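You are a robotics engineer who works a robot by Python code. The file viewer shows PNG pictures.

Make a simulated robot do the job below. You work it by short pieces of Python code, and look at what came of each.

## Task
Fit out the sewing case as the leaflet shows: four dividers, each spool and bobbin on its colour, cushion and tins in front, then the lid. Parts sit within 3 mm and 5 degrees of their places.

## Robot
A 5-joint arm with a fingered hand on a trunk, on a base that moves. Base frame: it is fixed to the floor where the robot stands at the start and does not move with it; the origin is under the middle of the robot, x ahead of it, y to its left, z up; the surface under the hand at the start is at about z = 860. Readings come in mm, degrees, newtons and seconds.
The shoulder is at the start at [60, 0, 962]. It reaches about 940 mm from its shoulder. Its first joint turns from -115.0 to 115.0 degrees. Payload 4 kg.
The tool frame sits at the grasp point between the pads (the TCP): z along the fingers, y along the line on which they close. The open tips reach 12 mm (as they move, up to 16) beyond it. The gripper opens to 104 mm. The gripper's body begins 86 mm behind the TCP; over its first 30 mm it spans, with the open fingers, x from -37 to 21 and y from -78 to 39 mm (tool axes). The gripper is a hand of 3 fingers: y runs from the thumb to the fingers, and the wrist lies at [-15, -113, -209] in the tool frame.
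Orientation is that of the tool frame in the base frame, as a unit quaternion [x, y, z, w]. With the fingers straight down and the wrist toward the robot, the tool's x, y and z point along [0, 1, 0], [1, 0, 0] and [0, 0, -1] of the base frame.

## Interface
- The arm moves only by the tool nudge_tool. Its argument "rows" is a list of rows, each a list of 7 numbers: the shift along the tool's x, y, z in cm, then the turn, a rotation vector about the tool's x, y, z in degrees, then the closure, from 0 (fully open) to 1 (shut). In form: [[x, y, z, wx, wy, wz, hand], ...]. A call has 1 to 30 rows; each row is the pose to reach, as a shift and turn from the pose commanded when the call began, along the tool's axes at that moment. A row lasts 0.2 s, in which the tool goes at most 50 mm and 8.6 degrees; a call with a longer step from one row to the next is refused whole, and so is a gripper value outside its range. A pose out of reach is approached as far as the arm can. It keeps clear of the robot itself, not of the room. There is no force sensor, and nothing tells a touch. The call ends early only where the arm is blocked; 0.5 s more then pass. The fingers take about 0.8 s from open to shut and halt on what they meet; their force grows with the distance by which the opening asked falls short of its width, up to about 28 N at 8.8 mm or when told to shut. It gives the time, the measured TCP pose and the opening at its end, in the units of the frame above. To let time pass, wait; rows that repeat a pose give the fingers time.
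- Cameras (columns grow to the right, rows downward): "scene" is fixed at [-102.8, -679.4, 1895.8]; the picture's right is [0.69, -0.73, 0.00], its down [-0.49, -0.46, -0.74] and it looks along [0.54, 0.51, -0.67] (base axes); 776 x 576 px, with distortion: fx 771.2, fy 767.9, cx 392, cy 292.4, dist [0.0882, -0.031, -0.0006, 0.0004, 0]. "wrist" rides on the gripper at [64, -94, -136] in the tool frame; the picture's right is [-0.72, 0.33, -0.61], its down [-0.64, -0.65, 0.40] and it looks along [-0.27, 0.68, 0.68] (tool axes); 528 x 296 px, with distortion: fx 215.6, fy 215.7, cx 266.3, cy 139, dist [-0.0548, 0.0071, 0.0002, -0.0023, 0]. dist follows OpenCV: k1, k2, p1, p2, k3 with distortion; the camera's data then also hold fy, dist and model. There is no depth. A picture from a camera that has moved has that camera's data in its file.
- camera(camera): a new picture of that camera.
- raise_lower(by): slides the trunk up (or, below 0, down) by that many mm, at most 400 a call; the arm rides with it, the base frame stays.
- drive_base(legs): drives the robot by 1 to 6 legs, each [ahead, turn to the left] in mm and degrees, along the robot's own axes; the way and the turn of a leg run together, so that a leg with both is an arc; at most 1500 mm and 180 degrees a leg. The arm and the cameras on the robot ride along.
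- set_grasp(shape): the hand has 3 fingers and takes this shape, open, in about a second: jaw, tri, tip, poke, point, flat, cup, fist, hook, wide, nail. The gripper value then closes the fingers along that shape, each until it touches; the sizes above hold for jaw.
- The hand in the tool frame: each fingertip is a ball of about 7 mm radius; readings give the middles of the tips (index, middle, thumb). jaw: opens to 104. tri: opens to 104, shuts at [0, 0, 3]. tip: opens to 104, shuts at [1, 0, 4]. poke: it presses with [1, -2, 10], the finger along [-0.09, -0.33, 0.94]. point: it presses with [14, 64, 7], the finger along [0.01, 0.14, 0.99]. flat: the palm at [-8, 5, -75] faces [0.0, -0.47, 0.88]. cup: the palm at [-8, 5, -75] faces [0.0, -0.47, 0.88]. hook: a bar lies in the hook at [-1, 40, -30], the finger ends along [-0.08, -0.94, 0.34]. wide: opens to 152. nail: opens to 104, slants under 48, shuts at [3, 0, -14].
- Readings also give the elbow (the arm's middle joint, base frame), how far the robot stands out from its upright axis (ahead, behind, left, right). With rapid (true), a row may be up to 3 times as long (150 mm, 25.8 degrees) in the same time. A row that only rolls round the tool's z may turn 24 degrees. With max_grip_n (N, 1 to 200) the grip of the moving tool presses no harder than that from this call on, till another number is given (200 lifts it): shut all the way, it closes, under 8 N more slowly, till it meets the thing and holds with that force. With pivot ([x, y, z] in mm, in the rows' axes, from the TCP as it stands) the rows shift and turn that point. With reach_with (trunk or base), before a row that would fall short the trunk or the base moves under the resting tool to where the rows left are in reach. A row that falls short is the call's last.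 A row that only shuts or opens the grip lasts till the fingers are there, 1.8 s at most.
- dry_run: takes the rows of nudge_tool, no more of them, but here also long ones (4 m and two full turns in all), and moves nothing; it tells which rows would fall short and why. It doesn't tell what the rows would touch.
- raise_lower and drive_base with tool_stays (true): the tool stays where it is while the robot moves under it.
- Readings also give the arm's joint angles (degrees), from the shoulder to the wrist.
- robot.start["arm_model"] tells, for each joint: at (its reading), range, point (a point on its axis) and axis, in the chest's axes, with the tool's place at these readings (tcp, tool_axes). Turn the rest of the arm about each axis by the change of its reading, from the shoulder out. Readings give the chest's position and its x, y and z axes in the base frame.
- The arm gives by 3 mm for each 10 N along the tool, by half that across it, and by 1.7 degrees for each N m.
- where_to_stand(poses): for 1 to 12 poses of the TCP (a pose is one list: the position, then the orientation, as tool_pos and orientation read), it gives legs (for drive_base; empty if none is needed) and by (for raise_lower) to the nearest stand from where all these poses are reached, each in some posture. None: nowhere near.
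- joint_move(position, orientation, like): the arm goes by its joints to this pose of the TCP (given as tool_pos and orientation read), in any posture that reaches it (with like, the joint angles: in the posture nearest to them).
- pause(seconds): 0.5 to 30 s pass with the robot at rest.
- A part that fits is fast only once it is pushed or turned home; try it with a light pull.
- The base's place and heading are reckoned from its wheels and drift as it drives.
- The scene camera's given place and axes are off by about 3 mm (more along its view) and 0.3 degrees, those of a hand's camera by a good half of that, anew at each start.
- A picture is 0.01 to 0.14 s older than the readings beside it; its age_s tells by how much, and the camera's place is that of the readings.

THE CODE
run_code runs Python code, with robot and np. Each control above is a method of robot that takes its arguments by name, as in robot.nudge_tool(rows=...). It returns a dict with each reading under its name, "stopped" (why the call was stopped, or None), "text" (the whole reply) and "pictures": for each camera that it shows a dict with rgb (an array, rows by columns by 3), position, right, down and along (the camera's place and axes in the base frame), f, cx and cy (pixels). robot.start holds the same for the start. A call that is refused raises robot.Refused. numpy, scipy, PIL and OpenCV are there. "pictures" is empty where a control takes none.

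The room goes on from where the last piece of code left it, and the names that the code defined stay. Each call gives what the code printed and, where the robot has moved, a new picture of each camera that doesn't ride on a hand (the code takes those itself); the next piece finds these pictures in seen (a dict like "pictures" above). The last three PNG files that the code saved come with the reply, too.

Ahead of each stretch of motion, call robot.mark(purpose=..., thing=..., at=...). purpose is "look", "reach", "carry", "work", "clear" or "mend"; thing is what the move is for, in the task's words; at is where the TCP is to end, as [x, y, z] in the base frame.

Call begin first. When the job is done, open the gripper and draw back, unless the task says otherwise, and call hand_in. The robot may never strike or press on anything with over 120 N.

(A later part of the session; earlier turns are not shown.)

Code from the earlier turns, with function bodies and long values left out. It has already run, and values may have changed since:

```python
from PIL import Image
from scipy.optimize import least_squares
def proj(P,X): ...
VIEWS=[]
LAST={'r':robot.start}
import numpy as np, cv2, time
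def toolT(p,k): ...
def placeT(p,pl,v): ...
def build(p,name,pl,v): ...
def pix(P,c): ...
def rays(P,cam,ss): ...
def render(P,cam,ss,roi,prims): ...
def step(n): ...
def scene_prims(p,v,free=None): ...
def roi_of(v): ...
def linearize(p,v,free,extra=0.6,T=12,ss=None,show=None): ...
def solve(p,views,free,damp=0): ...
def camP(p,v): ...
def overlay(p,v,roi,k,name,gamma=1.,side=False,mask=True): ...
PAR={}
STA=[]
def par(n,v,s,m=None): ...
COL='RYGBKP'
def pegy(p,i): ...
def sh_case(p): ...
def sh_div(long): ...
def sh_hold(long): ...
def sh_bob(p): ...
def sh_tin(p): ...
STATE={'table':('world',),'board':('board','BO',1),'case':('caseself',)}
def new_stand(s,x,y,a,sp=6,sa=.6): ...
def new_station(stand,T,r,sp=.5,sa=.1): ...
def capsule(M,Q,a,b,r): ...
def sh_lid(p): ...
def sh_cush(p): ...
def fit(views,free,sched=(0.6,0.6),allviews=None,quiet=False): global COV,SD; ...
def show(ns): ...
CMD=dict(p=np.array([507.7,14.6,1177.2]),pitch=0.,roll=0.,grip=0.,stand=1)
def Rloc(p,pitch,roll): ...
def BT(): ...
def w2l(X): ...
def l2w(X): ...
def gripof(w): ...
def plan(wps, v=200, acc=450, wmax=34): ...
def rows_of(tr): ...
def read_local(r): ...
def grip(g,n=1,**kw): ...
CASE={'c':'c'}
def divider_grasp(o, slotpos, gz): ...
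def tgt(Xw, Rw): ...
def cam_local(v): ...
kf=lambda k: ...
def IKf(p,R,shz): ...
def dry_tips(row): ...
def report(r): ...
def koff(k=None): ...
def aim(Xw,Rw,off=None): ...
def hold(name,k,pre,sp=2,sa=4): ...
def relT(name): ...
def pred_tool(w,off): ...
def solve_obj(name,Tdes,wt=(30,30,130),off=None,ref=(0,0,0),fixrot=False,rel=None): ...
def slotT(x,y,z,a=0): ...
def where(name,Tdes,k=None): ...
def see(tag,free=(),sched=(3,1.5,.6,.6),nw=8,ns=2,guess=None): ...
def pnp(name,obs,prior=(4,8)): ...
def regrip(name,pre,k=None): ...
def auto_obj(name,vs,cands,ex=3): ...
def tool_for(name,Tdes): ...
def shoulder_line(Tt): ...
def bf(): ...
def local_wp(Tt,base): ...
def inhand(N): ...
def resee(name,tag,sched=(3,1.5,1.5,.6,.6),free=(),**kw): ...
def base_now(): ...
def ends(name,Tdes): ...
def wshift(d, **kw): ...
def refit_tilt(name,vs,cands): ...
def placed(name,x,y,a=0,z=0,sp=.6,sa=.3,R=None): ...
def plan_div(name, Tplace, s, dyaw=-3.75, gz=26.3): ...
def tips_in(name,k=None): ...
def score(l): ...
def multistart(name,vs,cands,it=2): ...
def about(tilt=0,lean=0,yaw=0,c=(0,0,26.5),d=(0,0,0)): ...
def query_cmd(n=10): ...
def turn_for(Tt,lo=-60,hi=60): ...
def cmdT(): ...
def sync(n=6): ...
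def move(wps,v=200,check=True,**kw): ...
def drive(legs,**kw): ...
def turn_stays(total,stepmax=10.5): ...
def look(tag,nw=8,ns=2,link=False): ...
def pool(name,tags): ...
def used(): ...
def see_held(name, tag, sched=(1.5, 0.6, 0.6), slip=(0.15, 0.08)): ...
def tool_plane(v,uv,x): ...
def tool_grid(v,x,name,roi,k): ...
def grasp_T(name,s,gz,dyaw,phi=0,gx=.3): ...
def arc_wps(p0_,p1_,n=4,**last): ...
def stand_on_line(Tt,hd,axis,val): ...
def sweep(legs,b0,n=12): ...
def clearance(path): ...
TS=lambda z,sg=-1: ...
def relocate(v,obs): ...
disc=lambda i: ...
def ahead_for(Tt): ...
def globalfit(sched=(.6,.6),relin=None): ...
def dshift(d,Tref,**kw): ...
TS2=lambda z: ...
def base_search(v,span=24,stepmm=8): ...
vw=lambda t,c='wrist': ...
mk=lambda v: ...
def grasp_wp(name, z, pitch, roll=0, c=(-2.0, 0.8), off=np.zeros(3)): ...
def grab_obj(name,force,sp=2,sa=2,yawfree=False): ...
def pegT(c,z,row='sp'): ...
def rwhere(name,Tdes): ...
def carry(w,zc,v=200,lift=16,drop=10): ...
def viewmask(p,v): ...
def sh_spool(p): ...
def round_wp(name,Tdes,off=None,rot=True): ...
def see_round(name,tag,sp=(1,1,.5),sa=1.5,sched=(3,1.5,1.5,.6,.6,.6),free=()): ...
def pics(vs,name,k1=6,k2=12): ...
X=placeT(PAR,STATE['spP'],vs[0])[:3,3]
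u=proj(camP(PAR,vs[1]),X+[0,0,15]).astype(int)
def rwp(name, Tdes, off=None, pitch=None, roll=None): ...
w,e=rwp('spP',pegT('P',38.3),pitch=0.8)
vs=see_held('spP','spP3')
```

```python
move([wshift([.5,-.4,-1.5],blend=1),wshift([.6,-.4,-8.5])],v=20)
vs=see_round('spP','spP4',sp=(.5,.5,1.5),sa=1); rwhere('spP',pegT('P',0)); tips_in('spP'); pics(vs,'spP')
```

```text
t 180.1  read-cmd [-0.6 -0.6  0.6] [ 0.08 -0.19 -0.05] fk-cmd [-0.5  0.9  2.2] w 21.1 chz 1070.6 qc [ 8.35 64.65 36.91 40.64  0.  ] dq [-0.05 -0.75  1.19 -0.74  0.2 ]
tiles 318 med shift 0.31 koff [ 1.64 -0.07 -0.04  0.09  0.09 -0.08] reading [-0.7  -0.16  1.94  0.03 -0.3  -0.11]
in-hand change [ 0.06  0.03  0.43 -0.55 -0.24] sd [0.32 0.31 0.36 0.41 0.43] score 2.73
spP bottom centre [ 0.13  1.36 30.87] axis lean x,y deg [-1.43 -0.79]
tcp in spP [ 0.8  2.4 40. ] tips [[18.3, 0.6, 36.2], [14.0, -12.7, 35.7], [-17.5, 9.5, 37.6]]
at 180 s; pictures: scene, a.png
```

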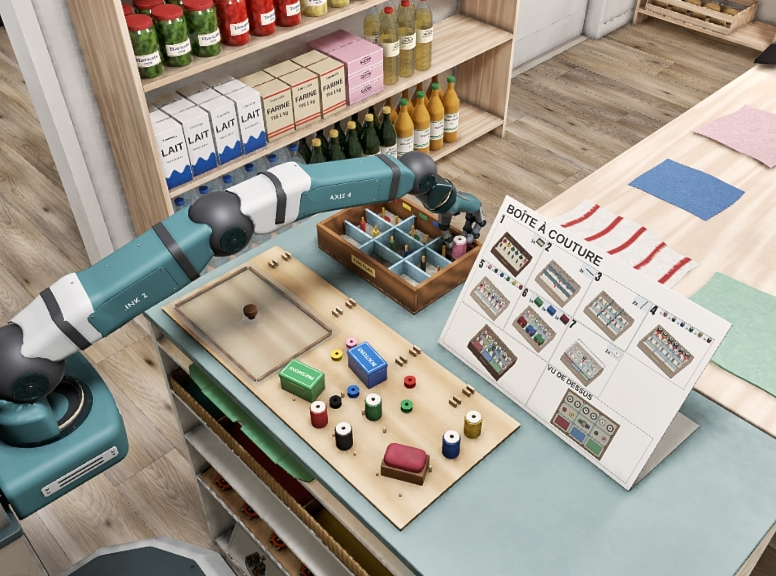

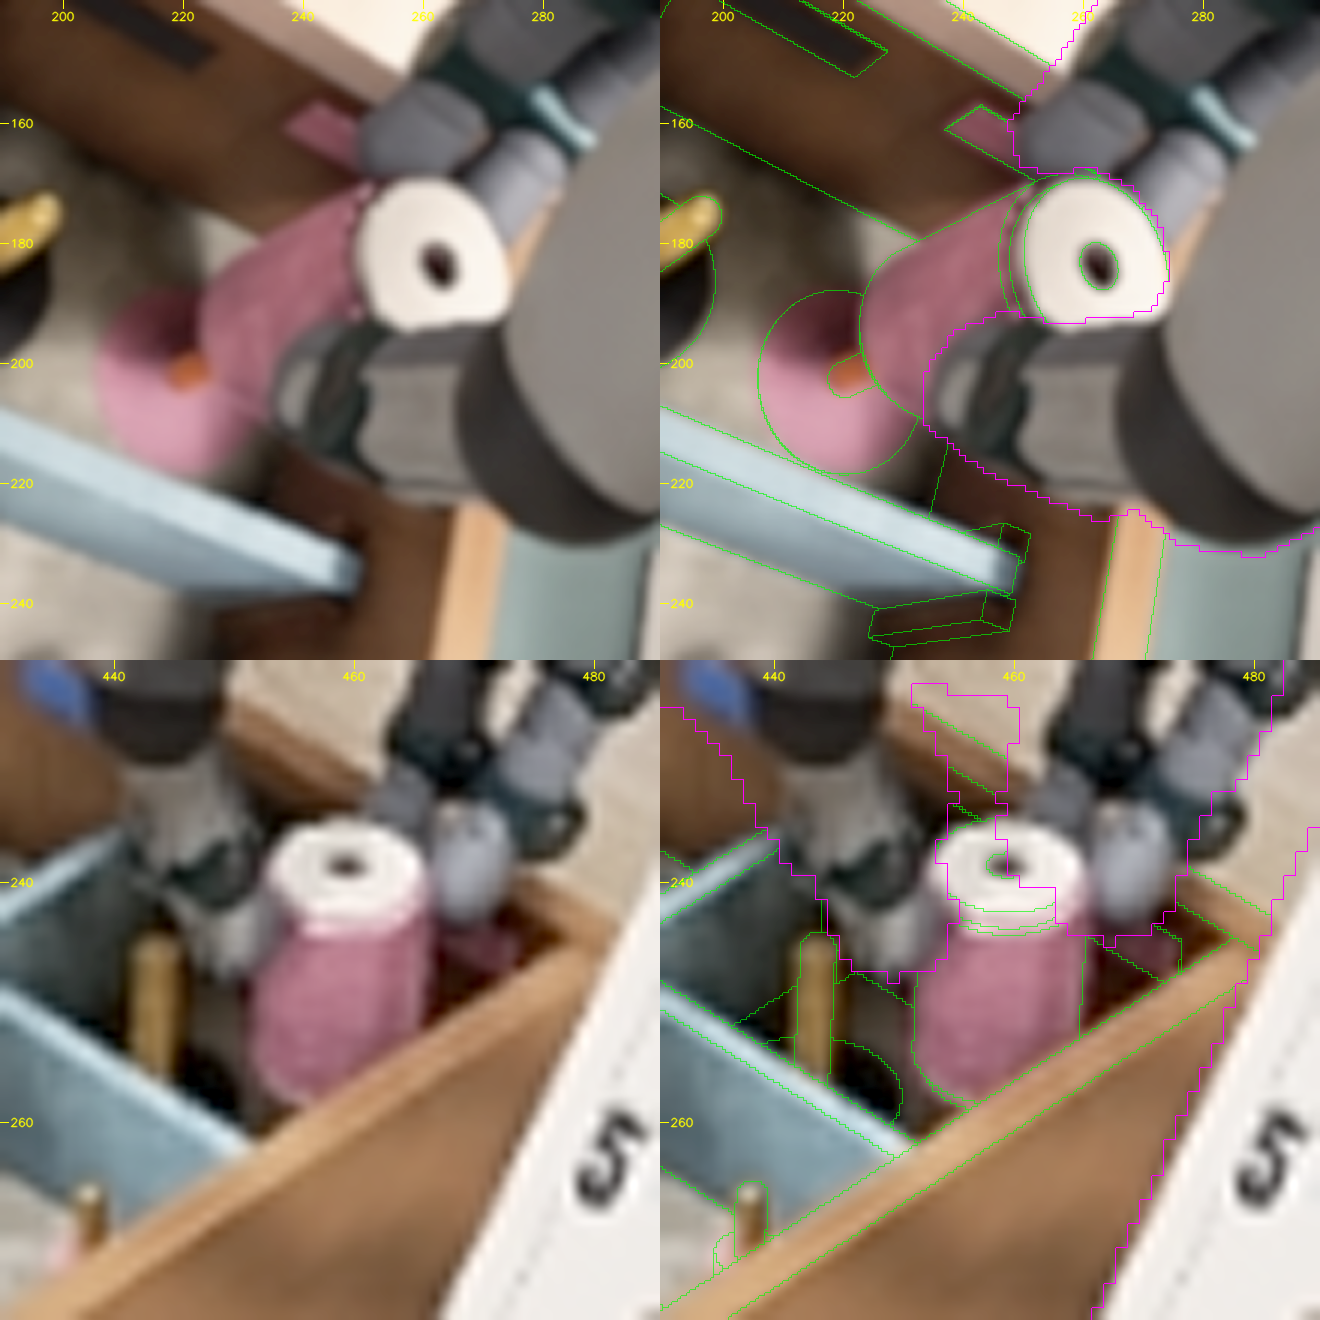

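```python
move([wshift([-.2,-.8,-12])],v=35)
vs=see_round('spP','spP5',sp=(.5,.5,1.5),sa=1); rwhere('spP',pegT('P',0)); tips_in('spP'); pics(vs,'spP')
```

```text
t 181.2  read-cmd [-1.7 -1.1  1.2] [ 0.08 -0.35  0.01] fk-cmd [-1.4  0.4  2.6] w 21.1 chz 1070.6 qc [ 8.41 65.14 37.91 39.15  0.  ] dq [-0.01 -1.04  1.69 -0.95  0.1 ]
tiles 323 med shift 0.30 koff [ 1.08  0.21  0.47  0.1   0.08 -0.03] reading [-1.41 -0.34  2.34 -0.01 -0.29 -0.06]
in-hand change [ 0.27 -0.09 -0.01 -0.05 -0.29] sd [0.36 0.34 0.56 0.44 0.46] score 2.67
spP bottom centre [-0.32  0.83 19.37] axis lean x,y deg [-1.73 -0.8 ]
tcp in spP [ 0.7  2.5 40. ] tips [[19.8, 1.6, 36.3], [13.9, -12.6, 35.6], [-16.2, 8.5, 36.8]]
at 181 s; pictures: scene, a.png
```

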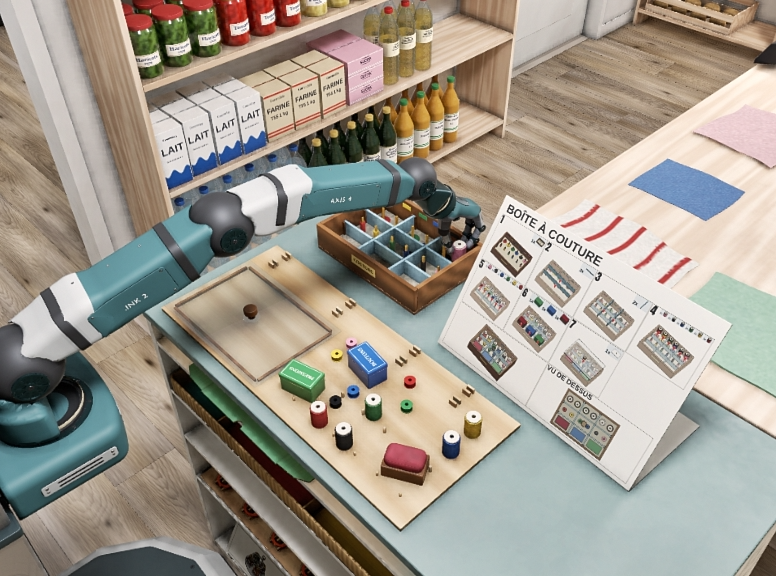

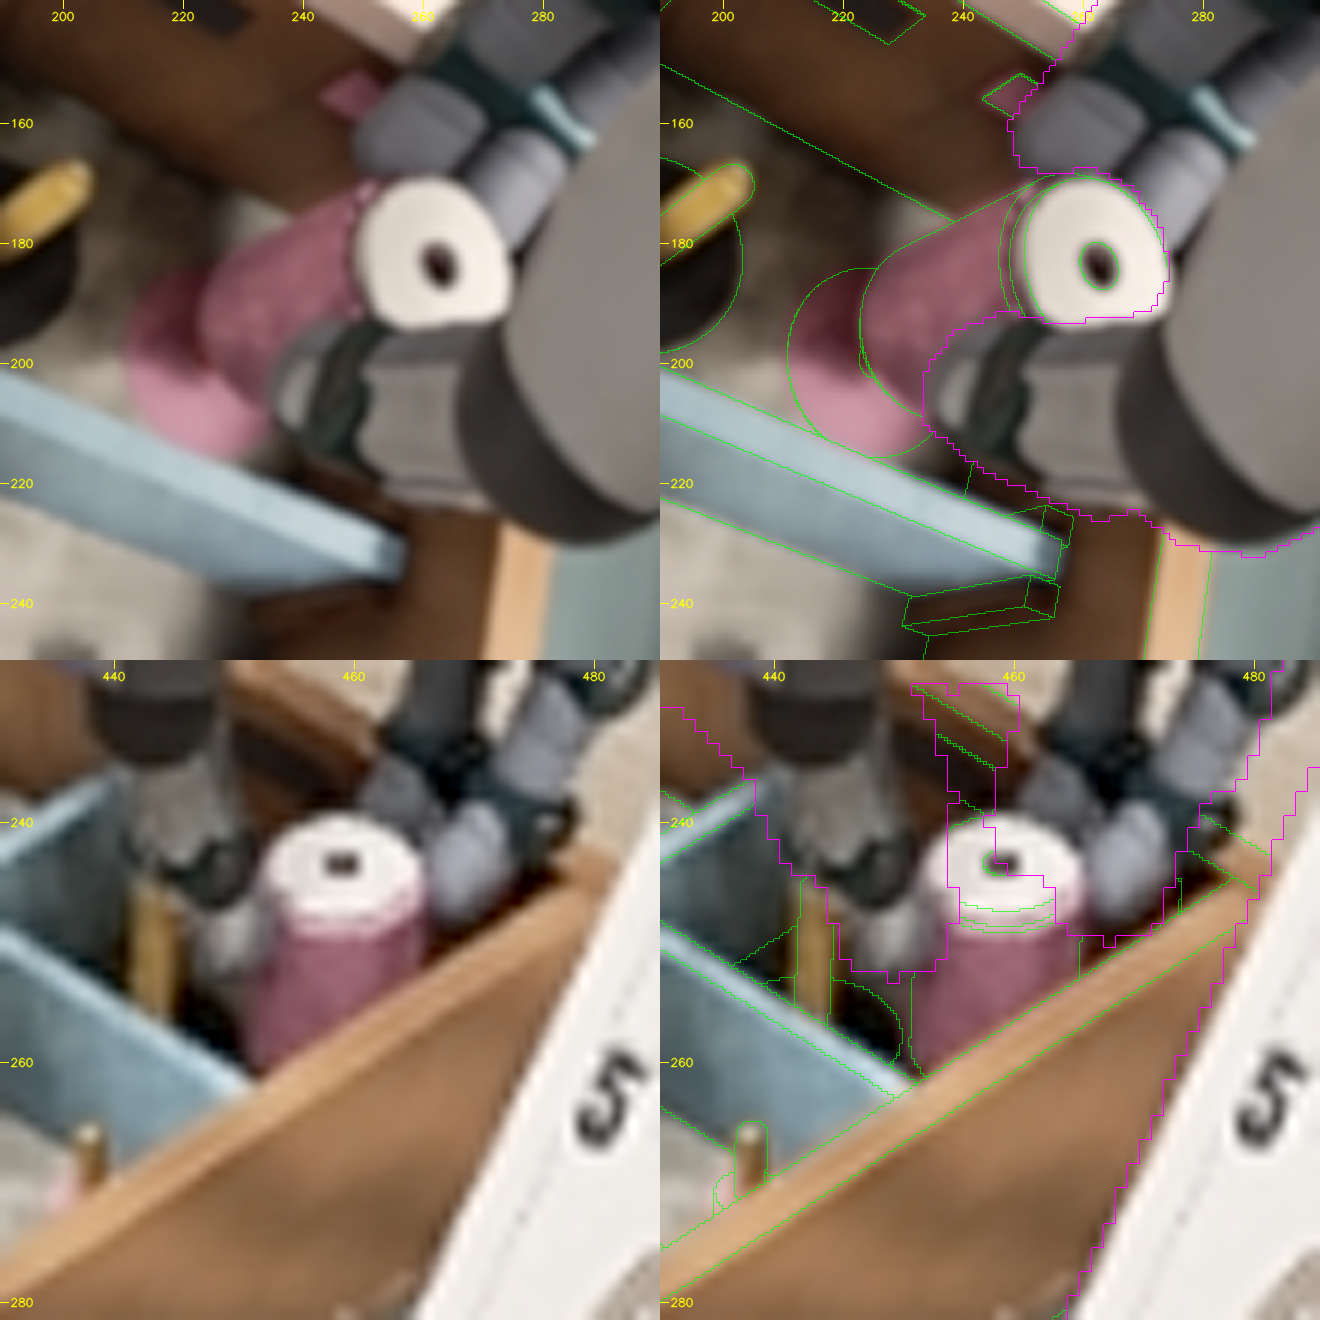

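```python
robot.mark(purpose='clear',thing='pink spool',at=[869,53,950])
r=grip(gripof(27.5),n=2)
gf=placed('spP',PAR['px'],pegy(PAR,5),sp=1,sa=1)
vs=see('spP6',gf,(3,1.5,.6,.6)); show(sorted(gf)); pics(vs,'spP')
```

```text
t 182.3  read-cmd [-1.6 -1.1  1. ] [ 0.  -0.1  0. ] fk-cmd [-1.5  0.5  2.4] w 26.0 chz 1070.6 qc [ 8.41 65.14 37.91 39.15  0.  ] dq [-0.01 -0.94  1.49 -0.75  0.1 ]
[[6.0, 20.0, 3.4], [-11.2, 20.9, 3.8], [-0.2, -23.1, 2.9]]
tiles 319 med shift 0.31 koff [ 0.94  0.37  0.53  0.09  0.19 -0.06] reading [-1.39 -0.32  2.17  0.01 -0.21 -0.07]
pspP_0 0.80(0.38), pspP_1 0.43(0.39), pspP_2 0.23(0.21), pspP_3 -0.75(0.57), pspP_4 -0.26(0.54), pspP_5 -0.07(0.99)
at 182 s; pictures: scene, a.png
```

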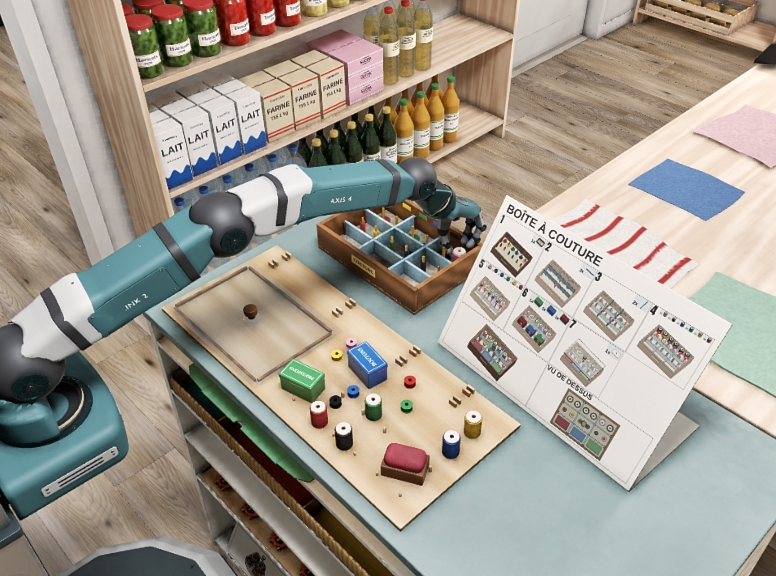

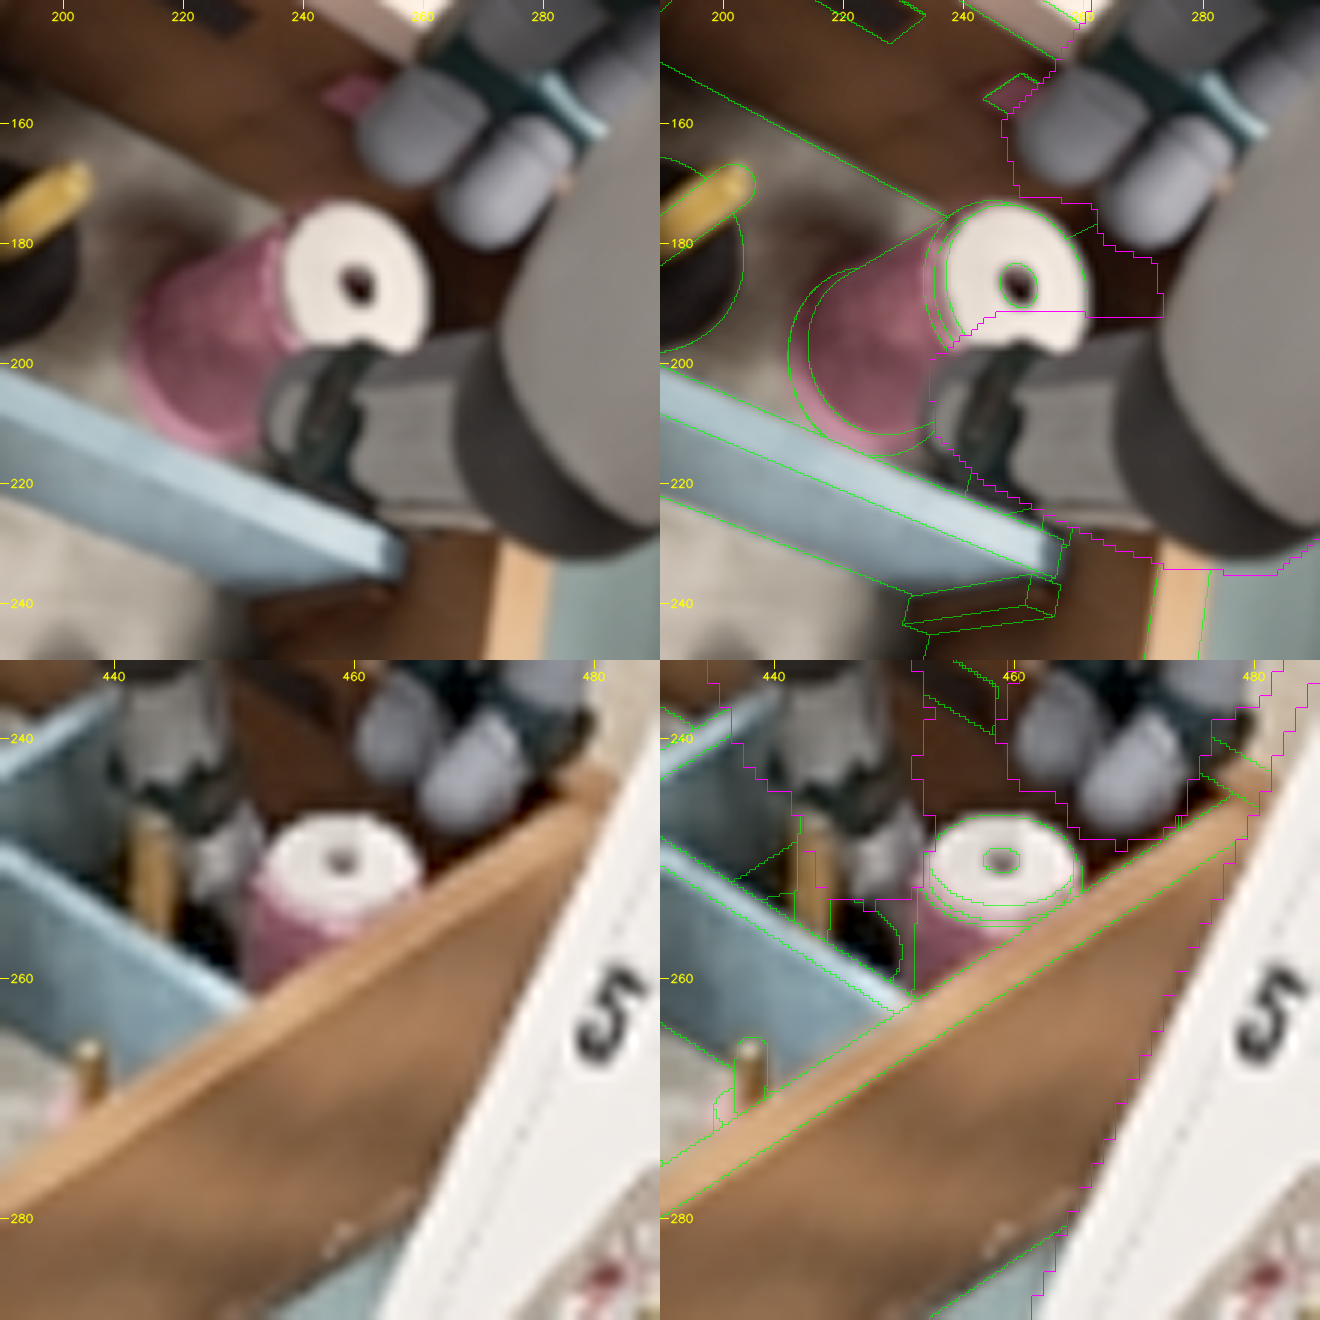

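```python
for v in VIEWS[-16:]:
    if v['cam']=='wrist':
        k=v['k']; T=np.linalg.inv(toolT(PAR,k))@placeT(PAR,v['state']['spP'],v)
        ax=T[:3,2]; c=T[:3,3]+ax*(3.5-T[2,3])/ax[2]
        x,pf,Rq,Rf=read_local(STA[k]['r']) if STA[k]['stand']==13 else (0,0,0,0)
        print(v['tag'],k,v['state']['spP'][0],'axis at tips',c.round(2),'dir',np.degrees(ax[:2]).round(2),'koff',koff(k).round(2),'w',STA[k]['r']['width'])
sh=LAST['r']['chest position'][2]
for c in COL:
    for row,z in(('sp',19+40),('sp',39+40),('bo',30),('bo',55)):
        p=w2l(pegT(c,z,row)[:3,3]); print(c,row,z,p.round(0),[round(np.linalg.norm(p+Rloc(p,pt,0)@[-15,-113,-209]-[60,0,sh])) for pt in(-2,0,3)],end=' | ')
    print()
for n in ['sp'+c for c in COL[:5]]+['bo'+c for c in COL]:
    p=w2l([PAR[n+'x'],PAR[n+'y'],PAR['zb']+(40 if n[0]=='s' else 10)]); print(n,p.round(0),'az %.1f'%np.degrees(np.arctan2(p[1],p[0]-60)),[round(np.linalg.norm(p+Rloc(p,pt,0)@[-15,-113,-209]-[60,0,sh])) for pt in(-2,0,3)])
```

```text
S2 left 53 board axis at tips [-202.97  156.97    3.5 ] dir [-1.22  1.31] koff [-0.78  0.77 -0.96  0.18 -0.14  0.08] w 10.7
spP hover 54 board axis at tips [-1.02  0.57  3.5 ] dir [0.05 2.95] koff [-0.17  0.68  2.14  0.06  0.04 -0.01] w 39.8
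spP grip 56 held axis at tips [-2.36  0.63  3.5 ] dir [0.15 1.19] koff [-2.01  1.41  0.51  0.08 -0.04 -0.07] w 21.2
spP over 57 held axis at tips [-2.84  0.41  3.5 ] dir [-1.39 -0.16] koff [ 2.4  -1.63 -0.73 -0.05  0.48  0.08] w 21.5
spP3 58 held axis at tips [-2.8   0.32  3.5 ] dir [-1.39 -0.15] koff [ 1.51 -1.16 -0.41  0.06  0.02 -0.15] w 21.1
spP4 59 held axis at tips [-2.48  0.1   3.5 ] dir [-0.96 -0.56] koff [ 1.64 -0.07 -0.04  0.09  0.09 -0.08] w 21.1
spP5 60 held axis at tips [-2.5  0.2  3.5] dir [-1.01 -0.85] koff [ 1.08  0.21  0.47  0.1   0.08 -0.03] w 21.1
spP6 61 case axis at tips [-1.45  2.16  3.5 ] dir [0.76 0.2 ] koff [ 0.94  0.37  0.53  0.09  0.19 -0.06] w 26.0
R sp 59 [842. 121. 928.] [689, 681, 670] | R sp 79 [842. 121. 948.] [691, 683, 672] | R bo 30 [781. 118. 899.] [627, 619, 608] | R bo 55 [781. 118. 924.] [629, 621, 610] | 
Y sp 59 [843.  79. 928.] [685, 677, 666] | Y sp 79 [843.  79. 948.] [687, 680, 668] | Y bo 30 [783.  76. 899.] [622, 615, 604] | Y bo 55 [783.  76. 924.] [625, 617, 606] | 
G sp 59 [845.  30. 928.] [683, 676, 664] | G sp 79 [845.  30. 948.] [686, 678, 667] | G bo 30 [785.  27. 899.] [621, 613, 602] | G bo 55 [785.  27. 924.] [623, 615, 604] | 
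B sp 59 [847. -13. 928.] [685, 677, 666] | B sp 79 [847. -13. 948.] [687, 679, 668] | B bo 30 [786. -15. 899.] [622, 614, 603] | B bo 55 [786. -15. 924.] [624, 616, 605] | 
K sp 59 [848. -62. 928.] [689, 681, 670] | K sp 79 [848. -62. 948.] [691, 683, 672] | K bo 30 [788. -64. 899.] [626, 619, 608] | K bo 55 [788. -64. 924.] [629, 621, 609] | 
P sp 59 [ 850. -104.  928.] [695, 687, 676] | P sp 79 [ 850. -104.  948.] [697, 689, 678] | P bo 30 [ 790. -106.  899.] [633, 625, 614] | P bo 55 [ 790. -106.  924.] [635, 627, 616] | 
spR [ 394. -233.  908.] az -34.8 [305, 297, 286]
spY [ 568. -415.  908.] az -39.3 [553, 545, 534]
spG [ 471. -281.  908.] az -34.4 [395, 387, 376]
spB [ 514. -420.  908.] az -42.8 [515, 507, 496]
spK [ 397. -295.  908.] az -41.1 [345, 338, 326]
boR [ 563. -269.  878.] az -28.1 [465, 458, 447]
boY [ 507. -135.  878.] az -16.8 [362, 355, 344]
boG [ 522. -306.  878.] az -33.5 [449, 441, 430]
boB [ 476. -221.  878.] az -28.0 [365, 358, 347]
boK [ 438. -219.  878.] az -30.0 [332, 324, 313]
boP [ 546. -130.  878.] az -14.9 [398, 390, 379]
at 182 s; pictures: none, as the robot has not moved
```

```python
def go_pick(name,thing,z,opening,pitch=0,zt=958,off=(-1.5,1.2,1.0),c=(-2.5,.5),hover=0,rise=22,v=230,drop=25):
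    w=grasp_wp(name,z+hover,pitch,c=c,off=np.array(off)); g=gripof(opening)
    robot.mark(purpose='reach',thing=thing,at=[float(a) for a in l2w(w['p']).round(0)])
    p0=CMD['p'].copy(); up=np.r_[p0[:2],max(zt,p0[2]+rise)]; ov=np.r_[w['p'][:2],zt]
    g0=CMD['grip']; mid=up+(ov-up)*.6
    move([dict(p=p0+[0,0,rise*.6],v=90,blend=5),dict(p=up,blend=14),dict(p=mid,grip=g,pitch=pitch,blend=60),dict(p=ov,blend=drop),dict(v=90,**w)],v=v)
    return w
def in_tool(name,zz=3.5,k=None):
    k=len(STA)-1 if k is None else k
    T=np.linalg.inv(toolT(PAR,k))@placeT(PAR,STATE[name],dict(k=k,case=CASE['c'])); ax=T[:3,2]; c=T[:3,3]+ax*(zz-T[2,3])/ax[2]
    print(name,'axis at tips (tool x,y)',c[:2].round(2),'height of tips on it %.1f'%((zz-T[2,3])/ax[2]),'dir',np.degrees(ax[:2]).round(2)); return c,(zz-T[2,3])/ax[2]
w=go_pick('spK','black spool',37.5,41)
vs=see('spK at',{'spKx','spKy'}); in_tool('spK'); show(['spKx','spKy']); pics(vs,'spK')
```

```text
t 186.2  read-cmd [-1.8  0.1  0.3] [ 0.21  0.11 -0.19] fk-cmd [-1.4  0.8  1.5] w 38.3 chz 1070.6 qc [ 42.73  12.5  134.28  -3.78   0.  ] dq [ 0.07 -0.4   0.12  0.48  0.1 ]
tiles 264 med shift 0.51 koff [-3.41  1.17  1.4   0.28  0.19 -0.37] reading [-1.16  0.1   1.38  0.16  0.08 -0.21]
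spK axis at tips (tool x,y) [-1.23  1.91] height of tips on it 37.9 dir [ 0.07 -0.33]
spKx 397.74(0.08), spKy -101.66(0.09)
at 186 s; pictures: scene, a.png
```

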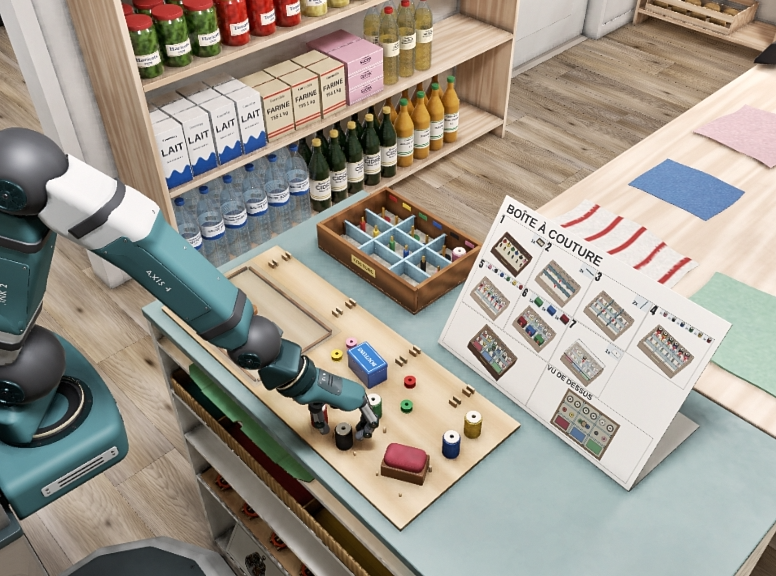

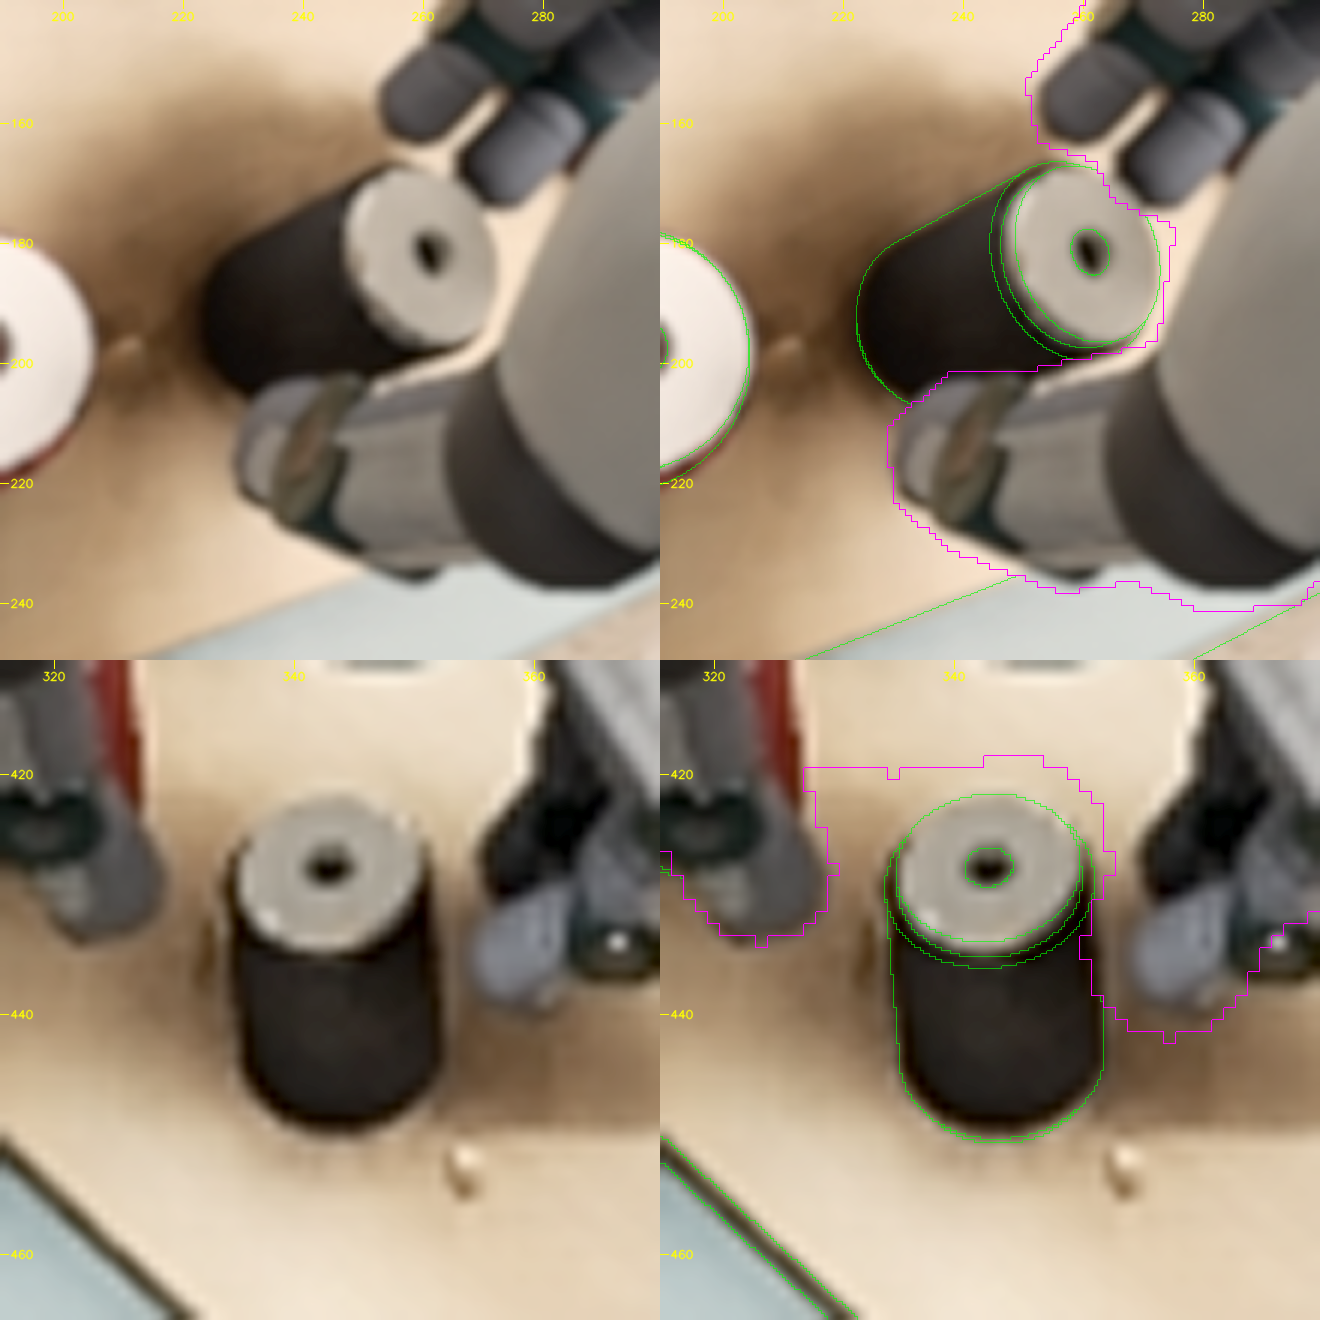

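```python
def close_on(name,force,c=(-2.5,.5),tol=1.0,dz=0):
    a,h=in_tool(name); d=np.r_[a[:2]-c,dz]; R=cmdT()[:3,:3]
    rows=[]; sh=np.zeros(3); T=cmdT(); 
    if np.linalg.norm(d)>tol:
        tr=plan([dict(p=CMD['p']+R@d)],30); rows=rows_of(tr); s=tr[-1]; last=rows[-1][:6]
        CMD.update(p=s[:3].copy(),T=None)
    else: last=[0]*6
    r=robot.nudge_tool(rows=rows+[list(last)+[1.0]]*2,max_grip_n=force); CMD['grip']=1.0; LAST['r']=r; report(r); print(r['fingertips'])
    ko=koff(); k=new_station(CMD['stand'],cmdT(),r)
    for i in range(6): PAR['k%d_%d'%(k,i)]=ko[i]
    return hold(name,k,'g%sa_'%name,1.5,2)
gf=close_on('spK',8)
vs=see('spK grip',gf); in_tool('spK'); pics(vs,'spK')
```

```text
spK axis at tips (tool x,y) [-1.23  1.91] height of tips on it 37.9 dir [ 0.07 -0.33]
t 187.8  read-cmd [-2.1  0.2  0.2] [ 0.26 -0.   -0.25] fk-cmd [-1.6  0.4  1.4] w 19.6 chz 1070.6 qc [ 42.57  12.68 134.01  -3.69   0.  ] dq [ 0.13 -0.38  0.19  0.29  0.2 ]
[[6.0, 16.2, 4.1], [-11.2, 16.7, 3.9], [1.4, -19.3, 2.6]]
tiles 272 med shift 0.57 koff [-3.52  1.05  0.82  0.32  0.14 -0.46] reading [-1.8  -0.09  1.07  0.1  -0.07 -0.32]
spK axis at tips (tool x,y) [-2.45 -0.19] height of tips on it 36.7 dir [0.12 0.51]
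at 188 s; pictures: scene, a.png
```

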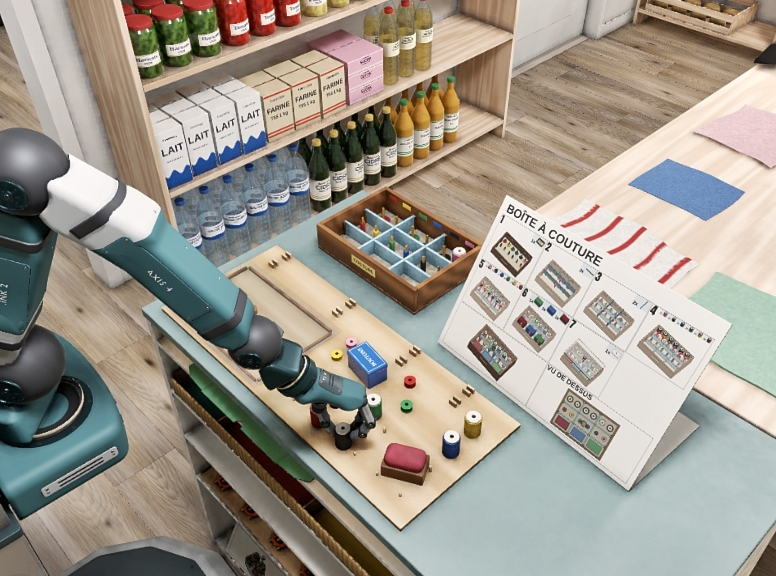

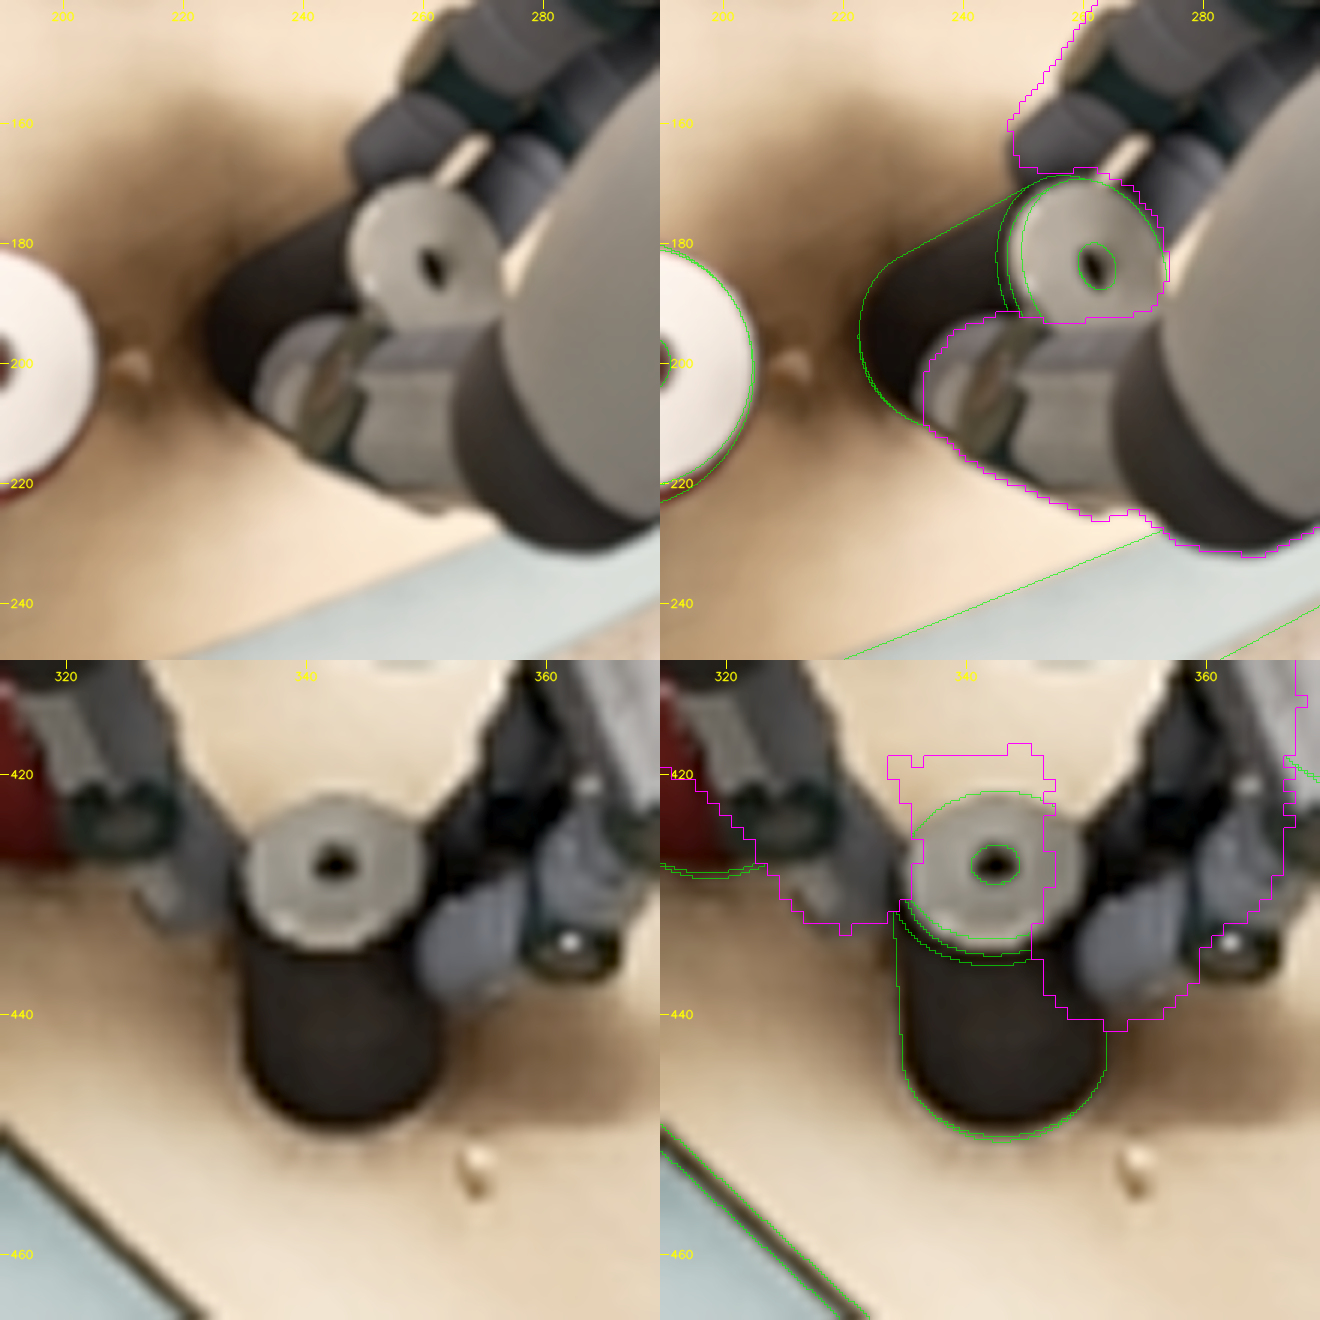

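```python
def to_peg(name,thing,z,zc,off,pitch=0,row='sp',v=230):
    Td=pegT(name[2],z,row); w,e=rwp(name,Td,off=np.r_[off,0,0,0],pitch=pitch)
    robot.mark(purpose='carry',thing=thing,at=[float(a) for a in l2w(w['p']).round(0)])
    carry(w,zc,v=v); return w
w=to_peg('spK','black spool',39,978,(1.8,-1.3,-.5))
vs=see_round('spK','spK over'); rwhere('spK',pegT('K',0)); in_tool('spK'); pics(vs,'spK')
```

```text
t 191.7  read-cmd [-1.3 -1.7  2.2] [-0.   -0.16  0.06] fk-cmd [-0.9  0.1  2.7] w 19.6 chz 1070.6 qc [ 5.3  63.59 37.27 42.15 -0.  ] dq [ 0.   -0.59  0.73 -0.25  0.  ]
tiles 349 med shift 0.30 koff [ 1.55 -0.28  0.76  0.    0.2  -0.06] reading [-0.75 -0.84  2.6  -0.   -0.17 -0.03]
in-hand change [-0.62 -0.81  1.   -0.86 -0.32] sd [0.24 0.3  0.29 0.37 0.34] score 2.76
spK bottom centre [-2.800e-01  2.000e-02  4.126e+01] axis lean x,y deg [-0.09  0.49]
spK axis at tips (tool x,y) [-3.24 -0.52] height of tips on it 35.7 dir [ 0.45 -0.35]
at 192 s; pictures: scene, a.png
```

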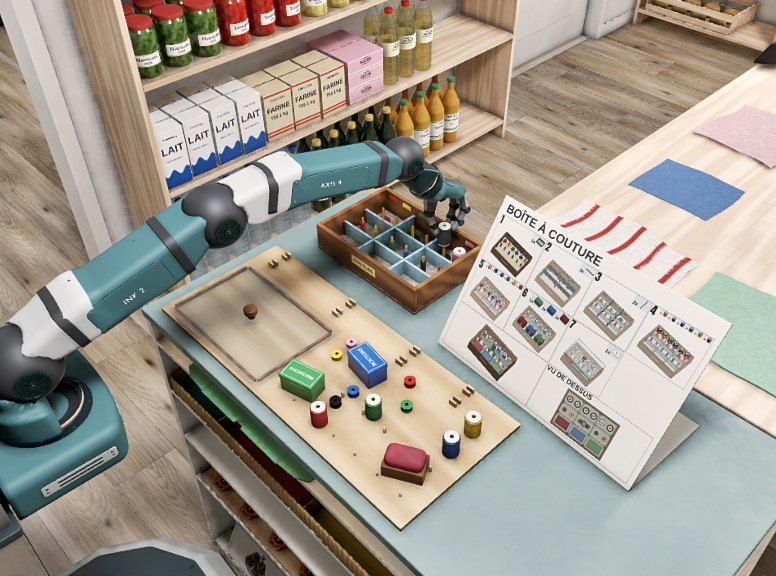

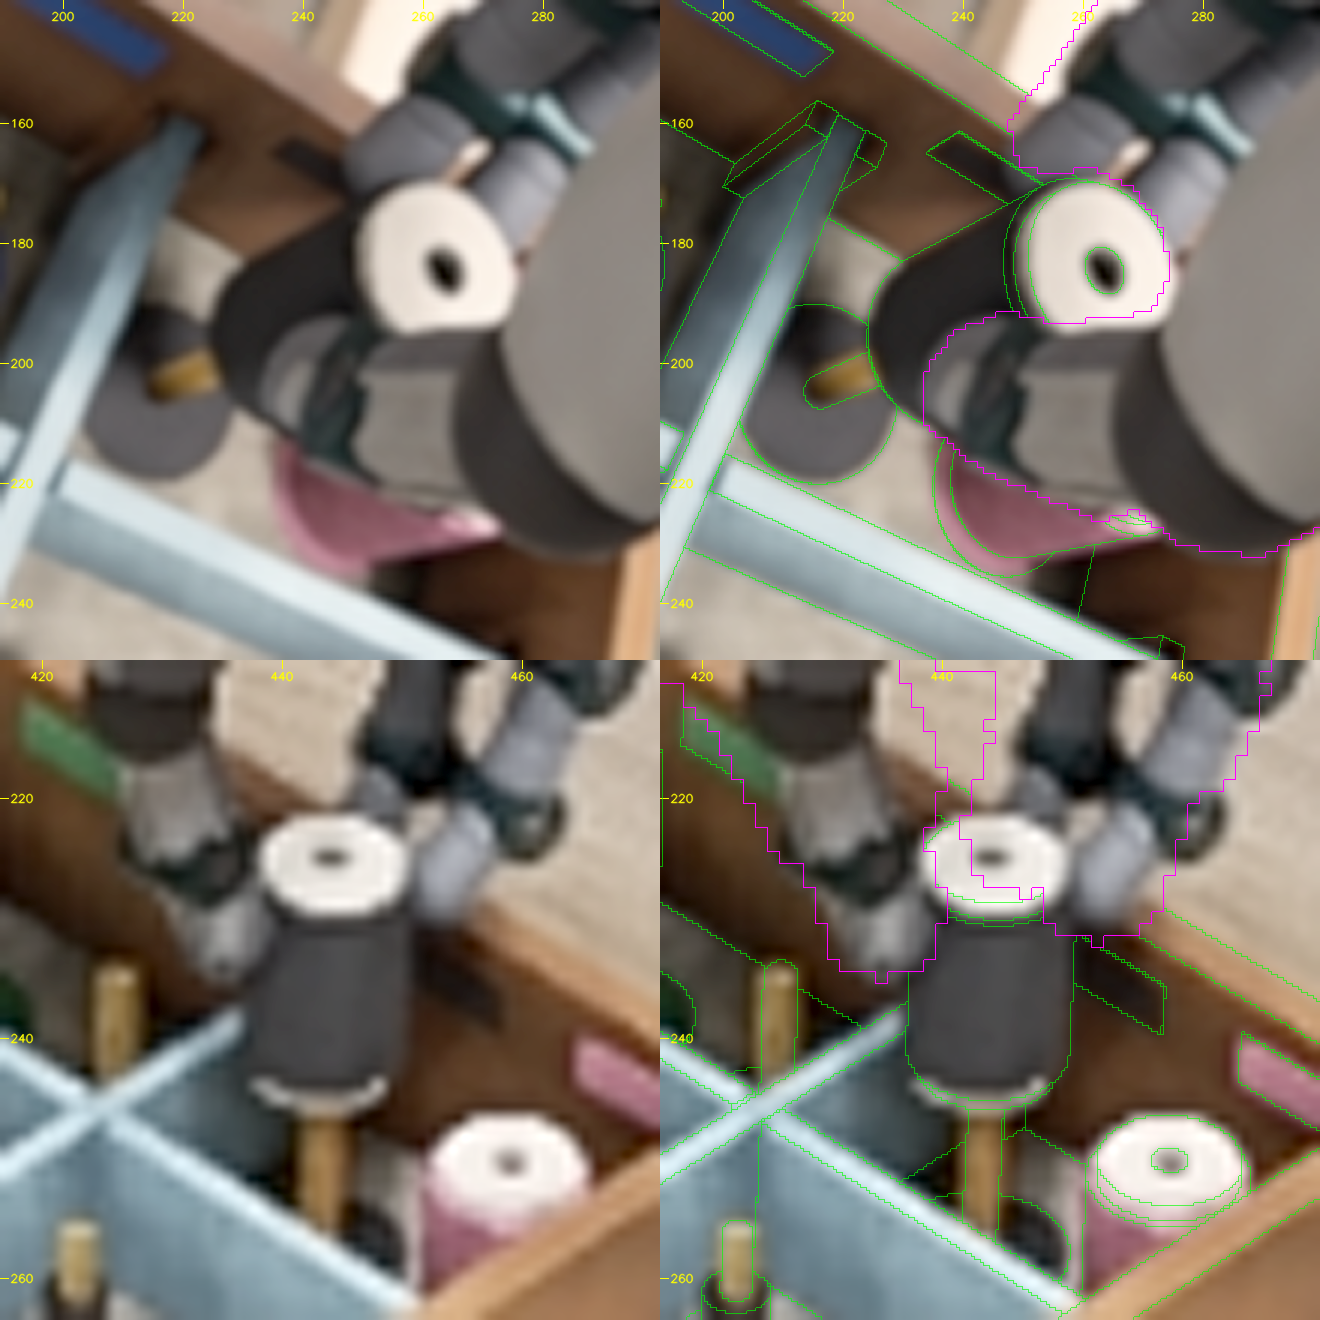

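```python
def thread(name,zend,row='sp',ff=(.3,-.3),ztop=35.5,v1=22,v2=45):
    E=np.linalg.inv(pegT(name[2],0,row))@placeT(PAR,STATE[name],dict(k=len(STA)-1,case=CASE['c'])); b=E[:3,3]
    d=np.array(ff)-b[:2]; z1=min(b[2]-1,ztop+1.5)
    move([wshift([d[0],d[1],z1-b[2]],blend=1.5,v=v1),wshift([d[0],d[1],ztop-4-b[2]],blend=2,v=v1),wshift([d[0],d[1],zend-b[2]],v=v2)])
thread('spK',19.5)
vs=see_round('spK','spK on',sp=(.5,.5,1.5),sa=1); rwhere('spK',pegT('K',0)); in_tool('spK'); pics(vs,'spK')
```

```text
t 193.0  read-cmd [0.6 1.8 1.9] [ 0.08 -0.23  0.08] fk-cmd [-0.6  1.8  1.9] w 18.7 chz 1070.7 qc [ 5.31 64.72 38.64 39.64 -0.  ] dq [-0.11 -0.62  0.96 -0.54  0.1 ]
tiles 362 med shift 0.31 koff [1.82 1.74 0.73 0.02 0.11 0.02] reading [-0.25  1.48  1.91  0.07 -0.25  0.04]
in-hand change [-1.05 -0.41 -0.09 -0.67  0.39] sd [0.25 0.35 0.45 0.51 0.36] score 2.70
spK bottom centre [ 0.19  0.72 19.38] axis lean x,y deg [-0.32  1.24]
spK axis at tips (tool x,y) [-3.84 -1.07] height of tips on it 35.8 dir [ 1.19 -0.59]
at 193 s; pictures: scene, a.png
```

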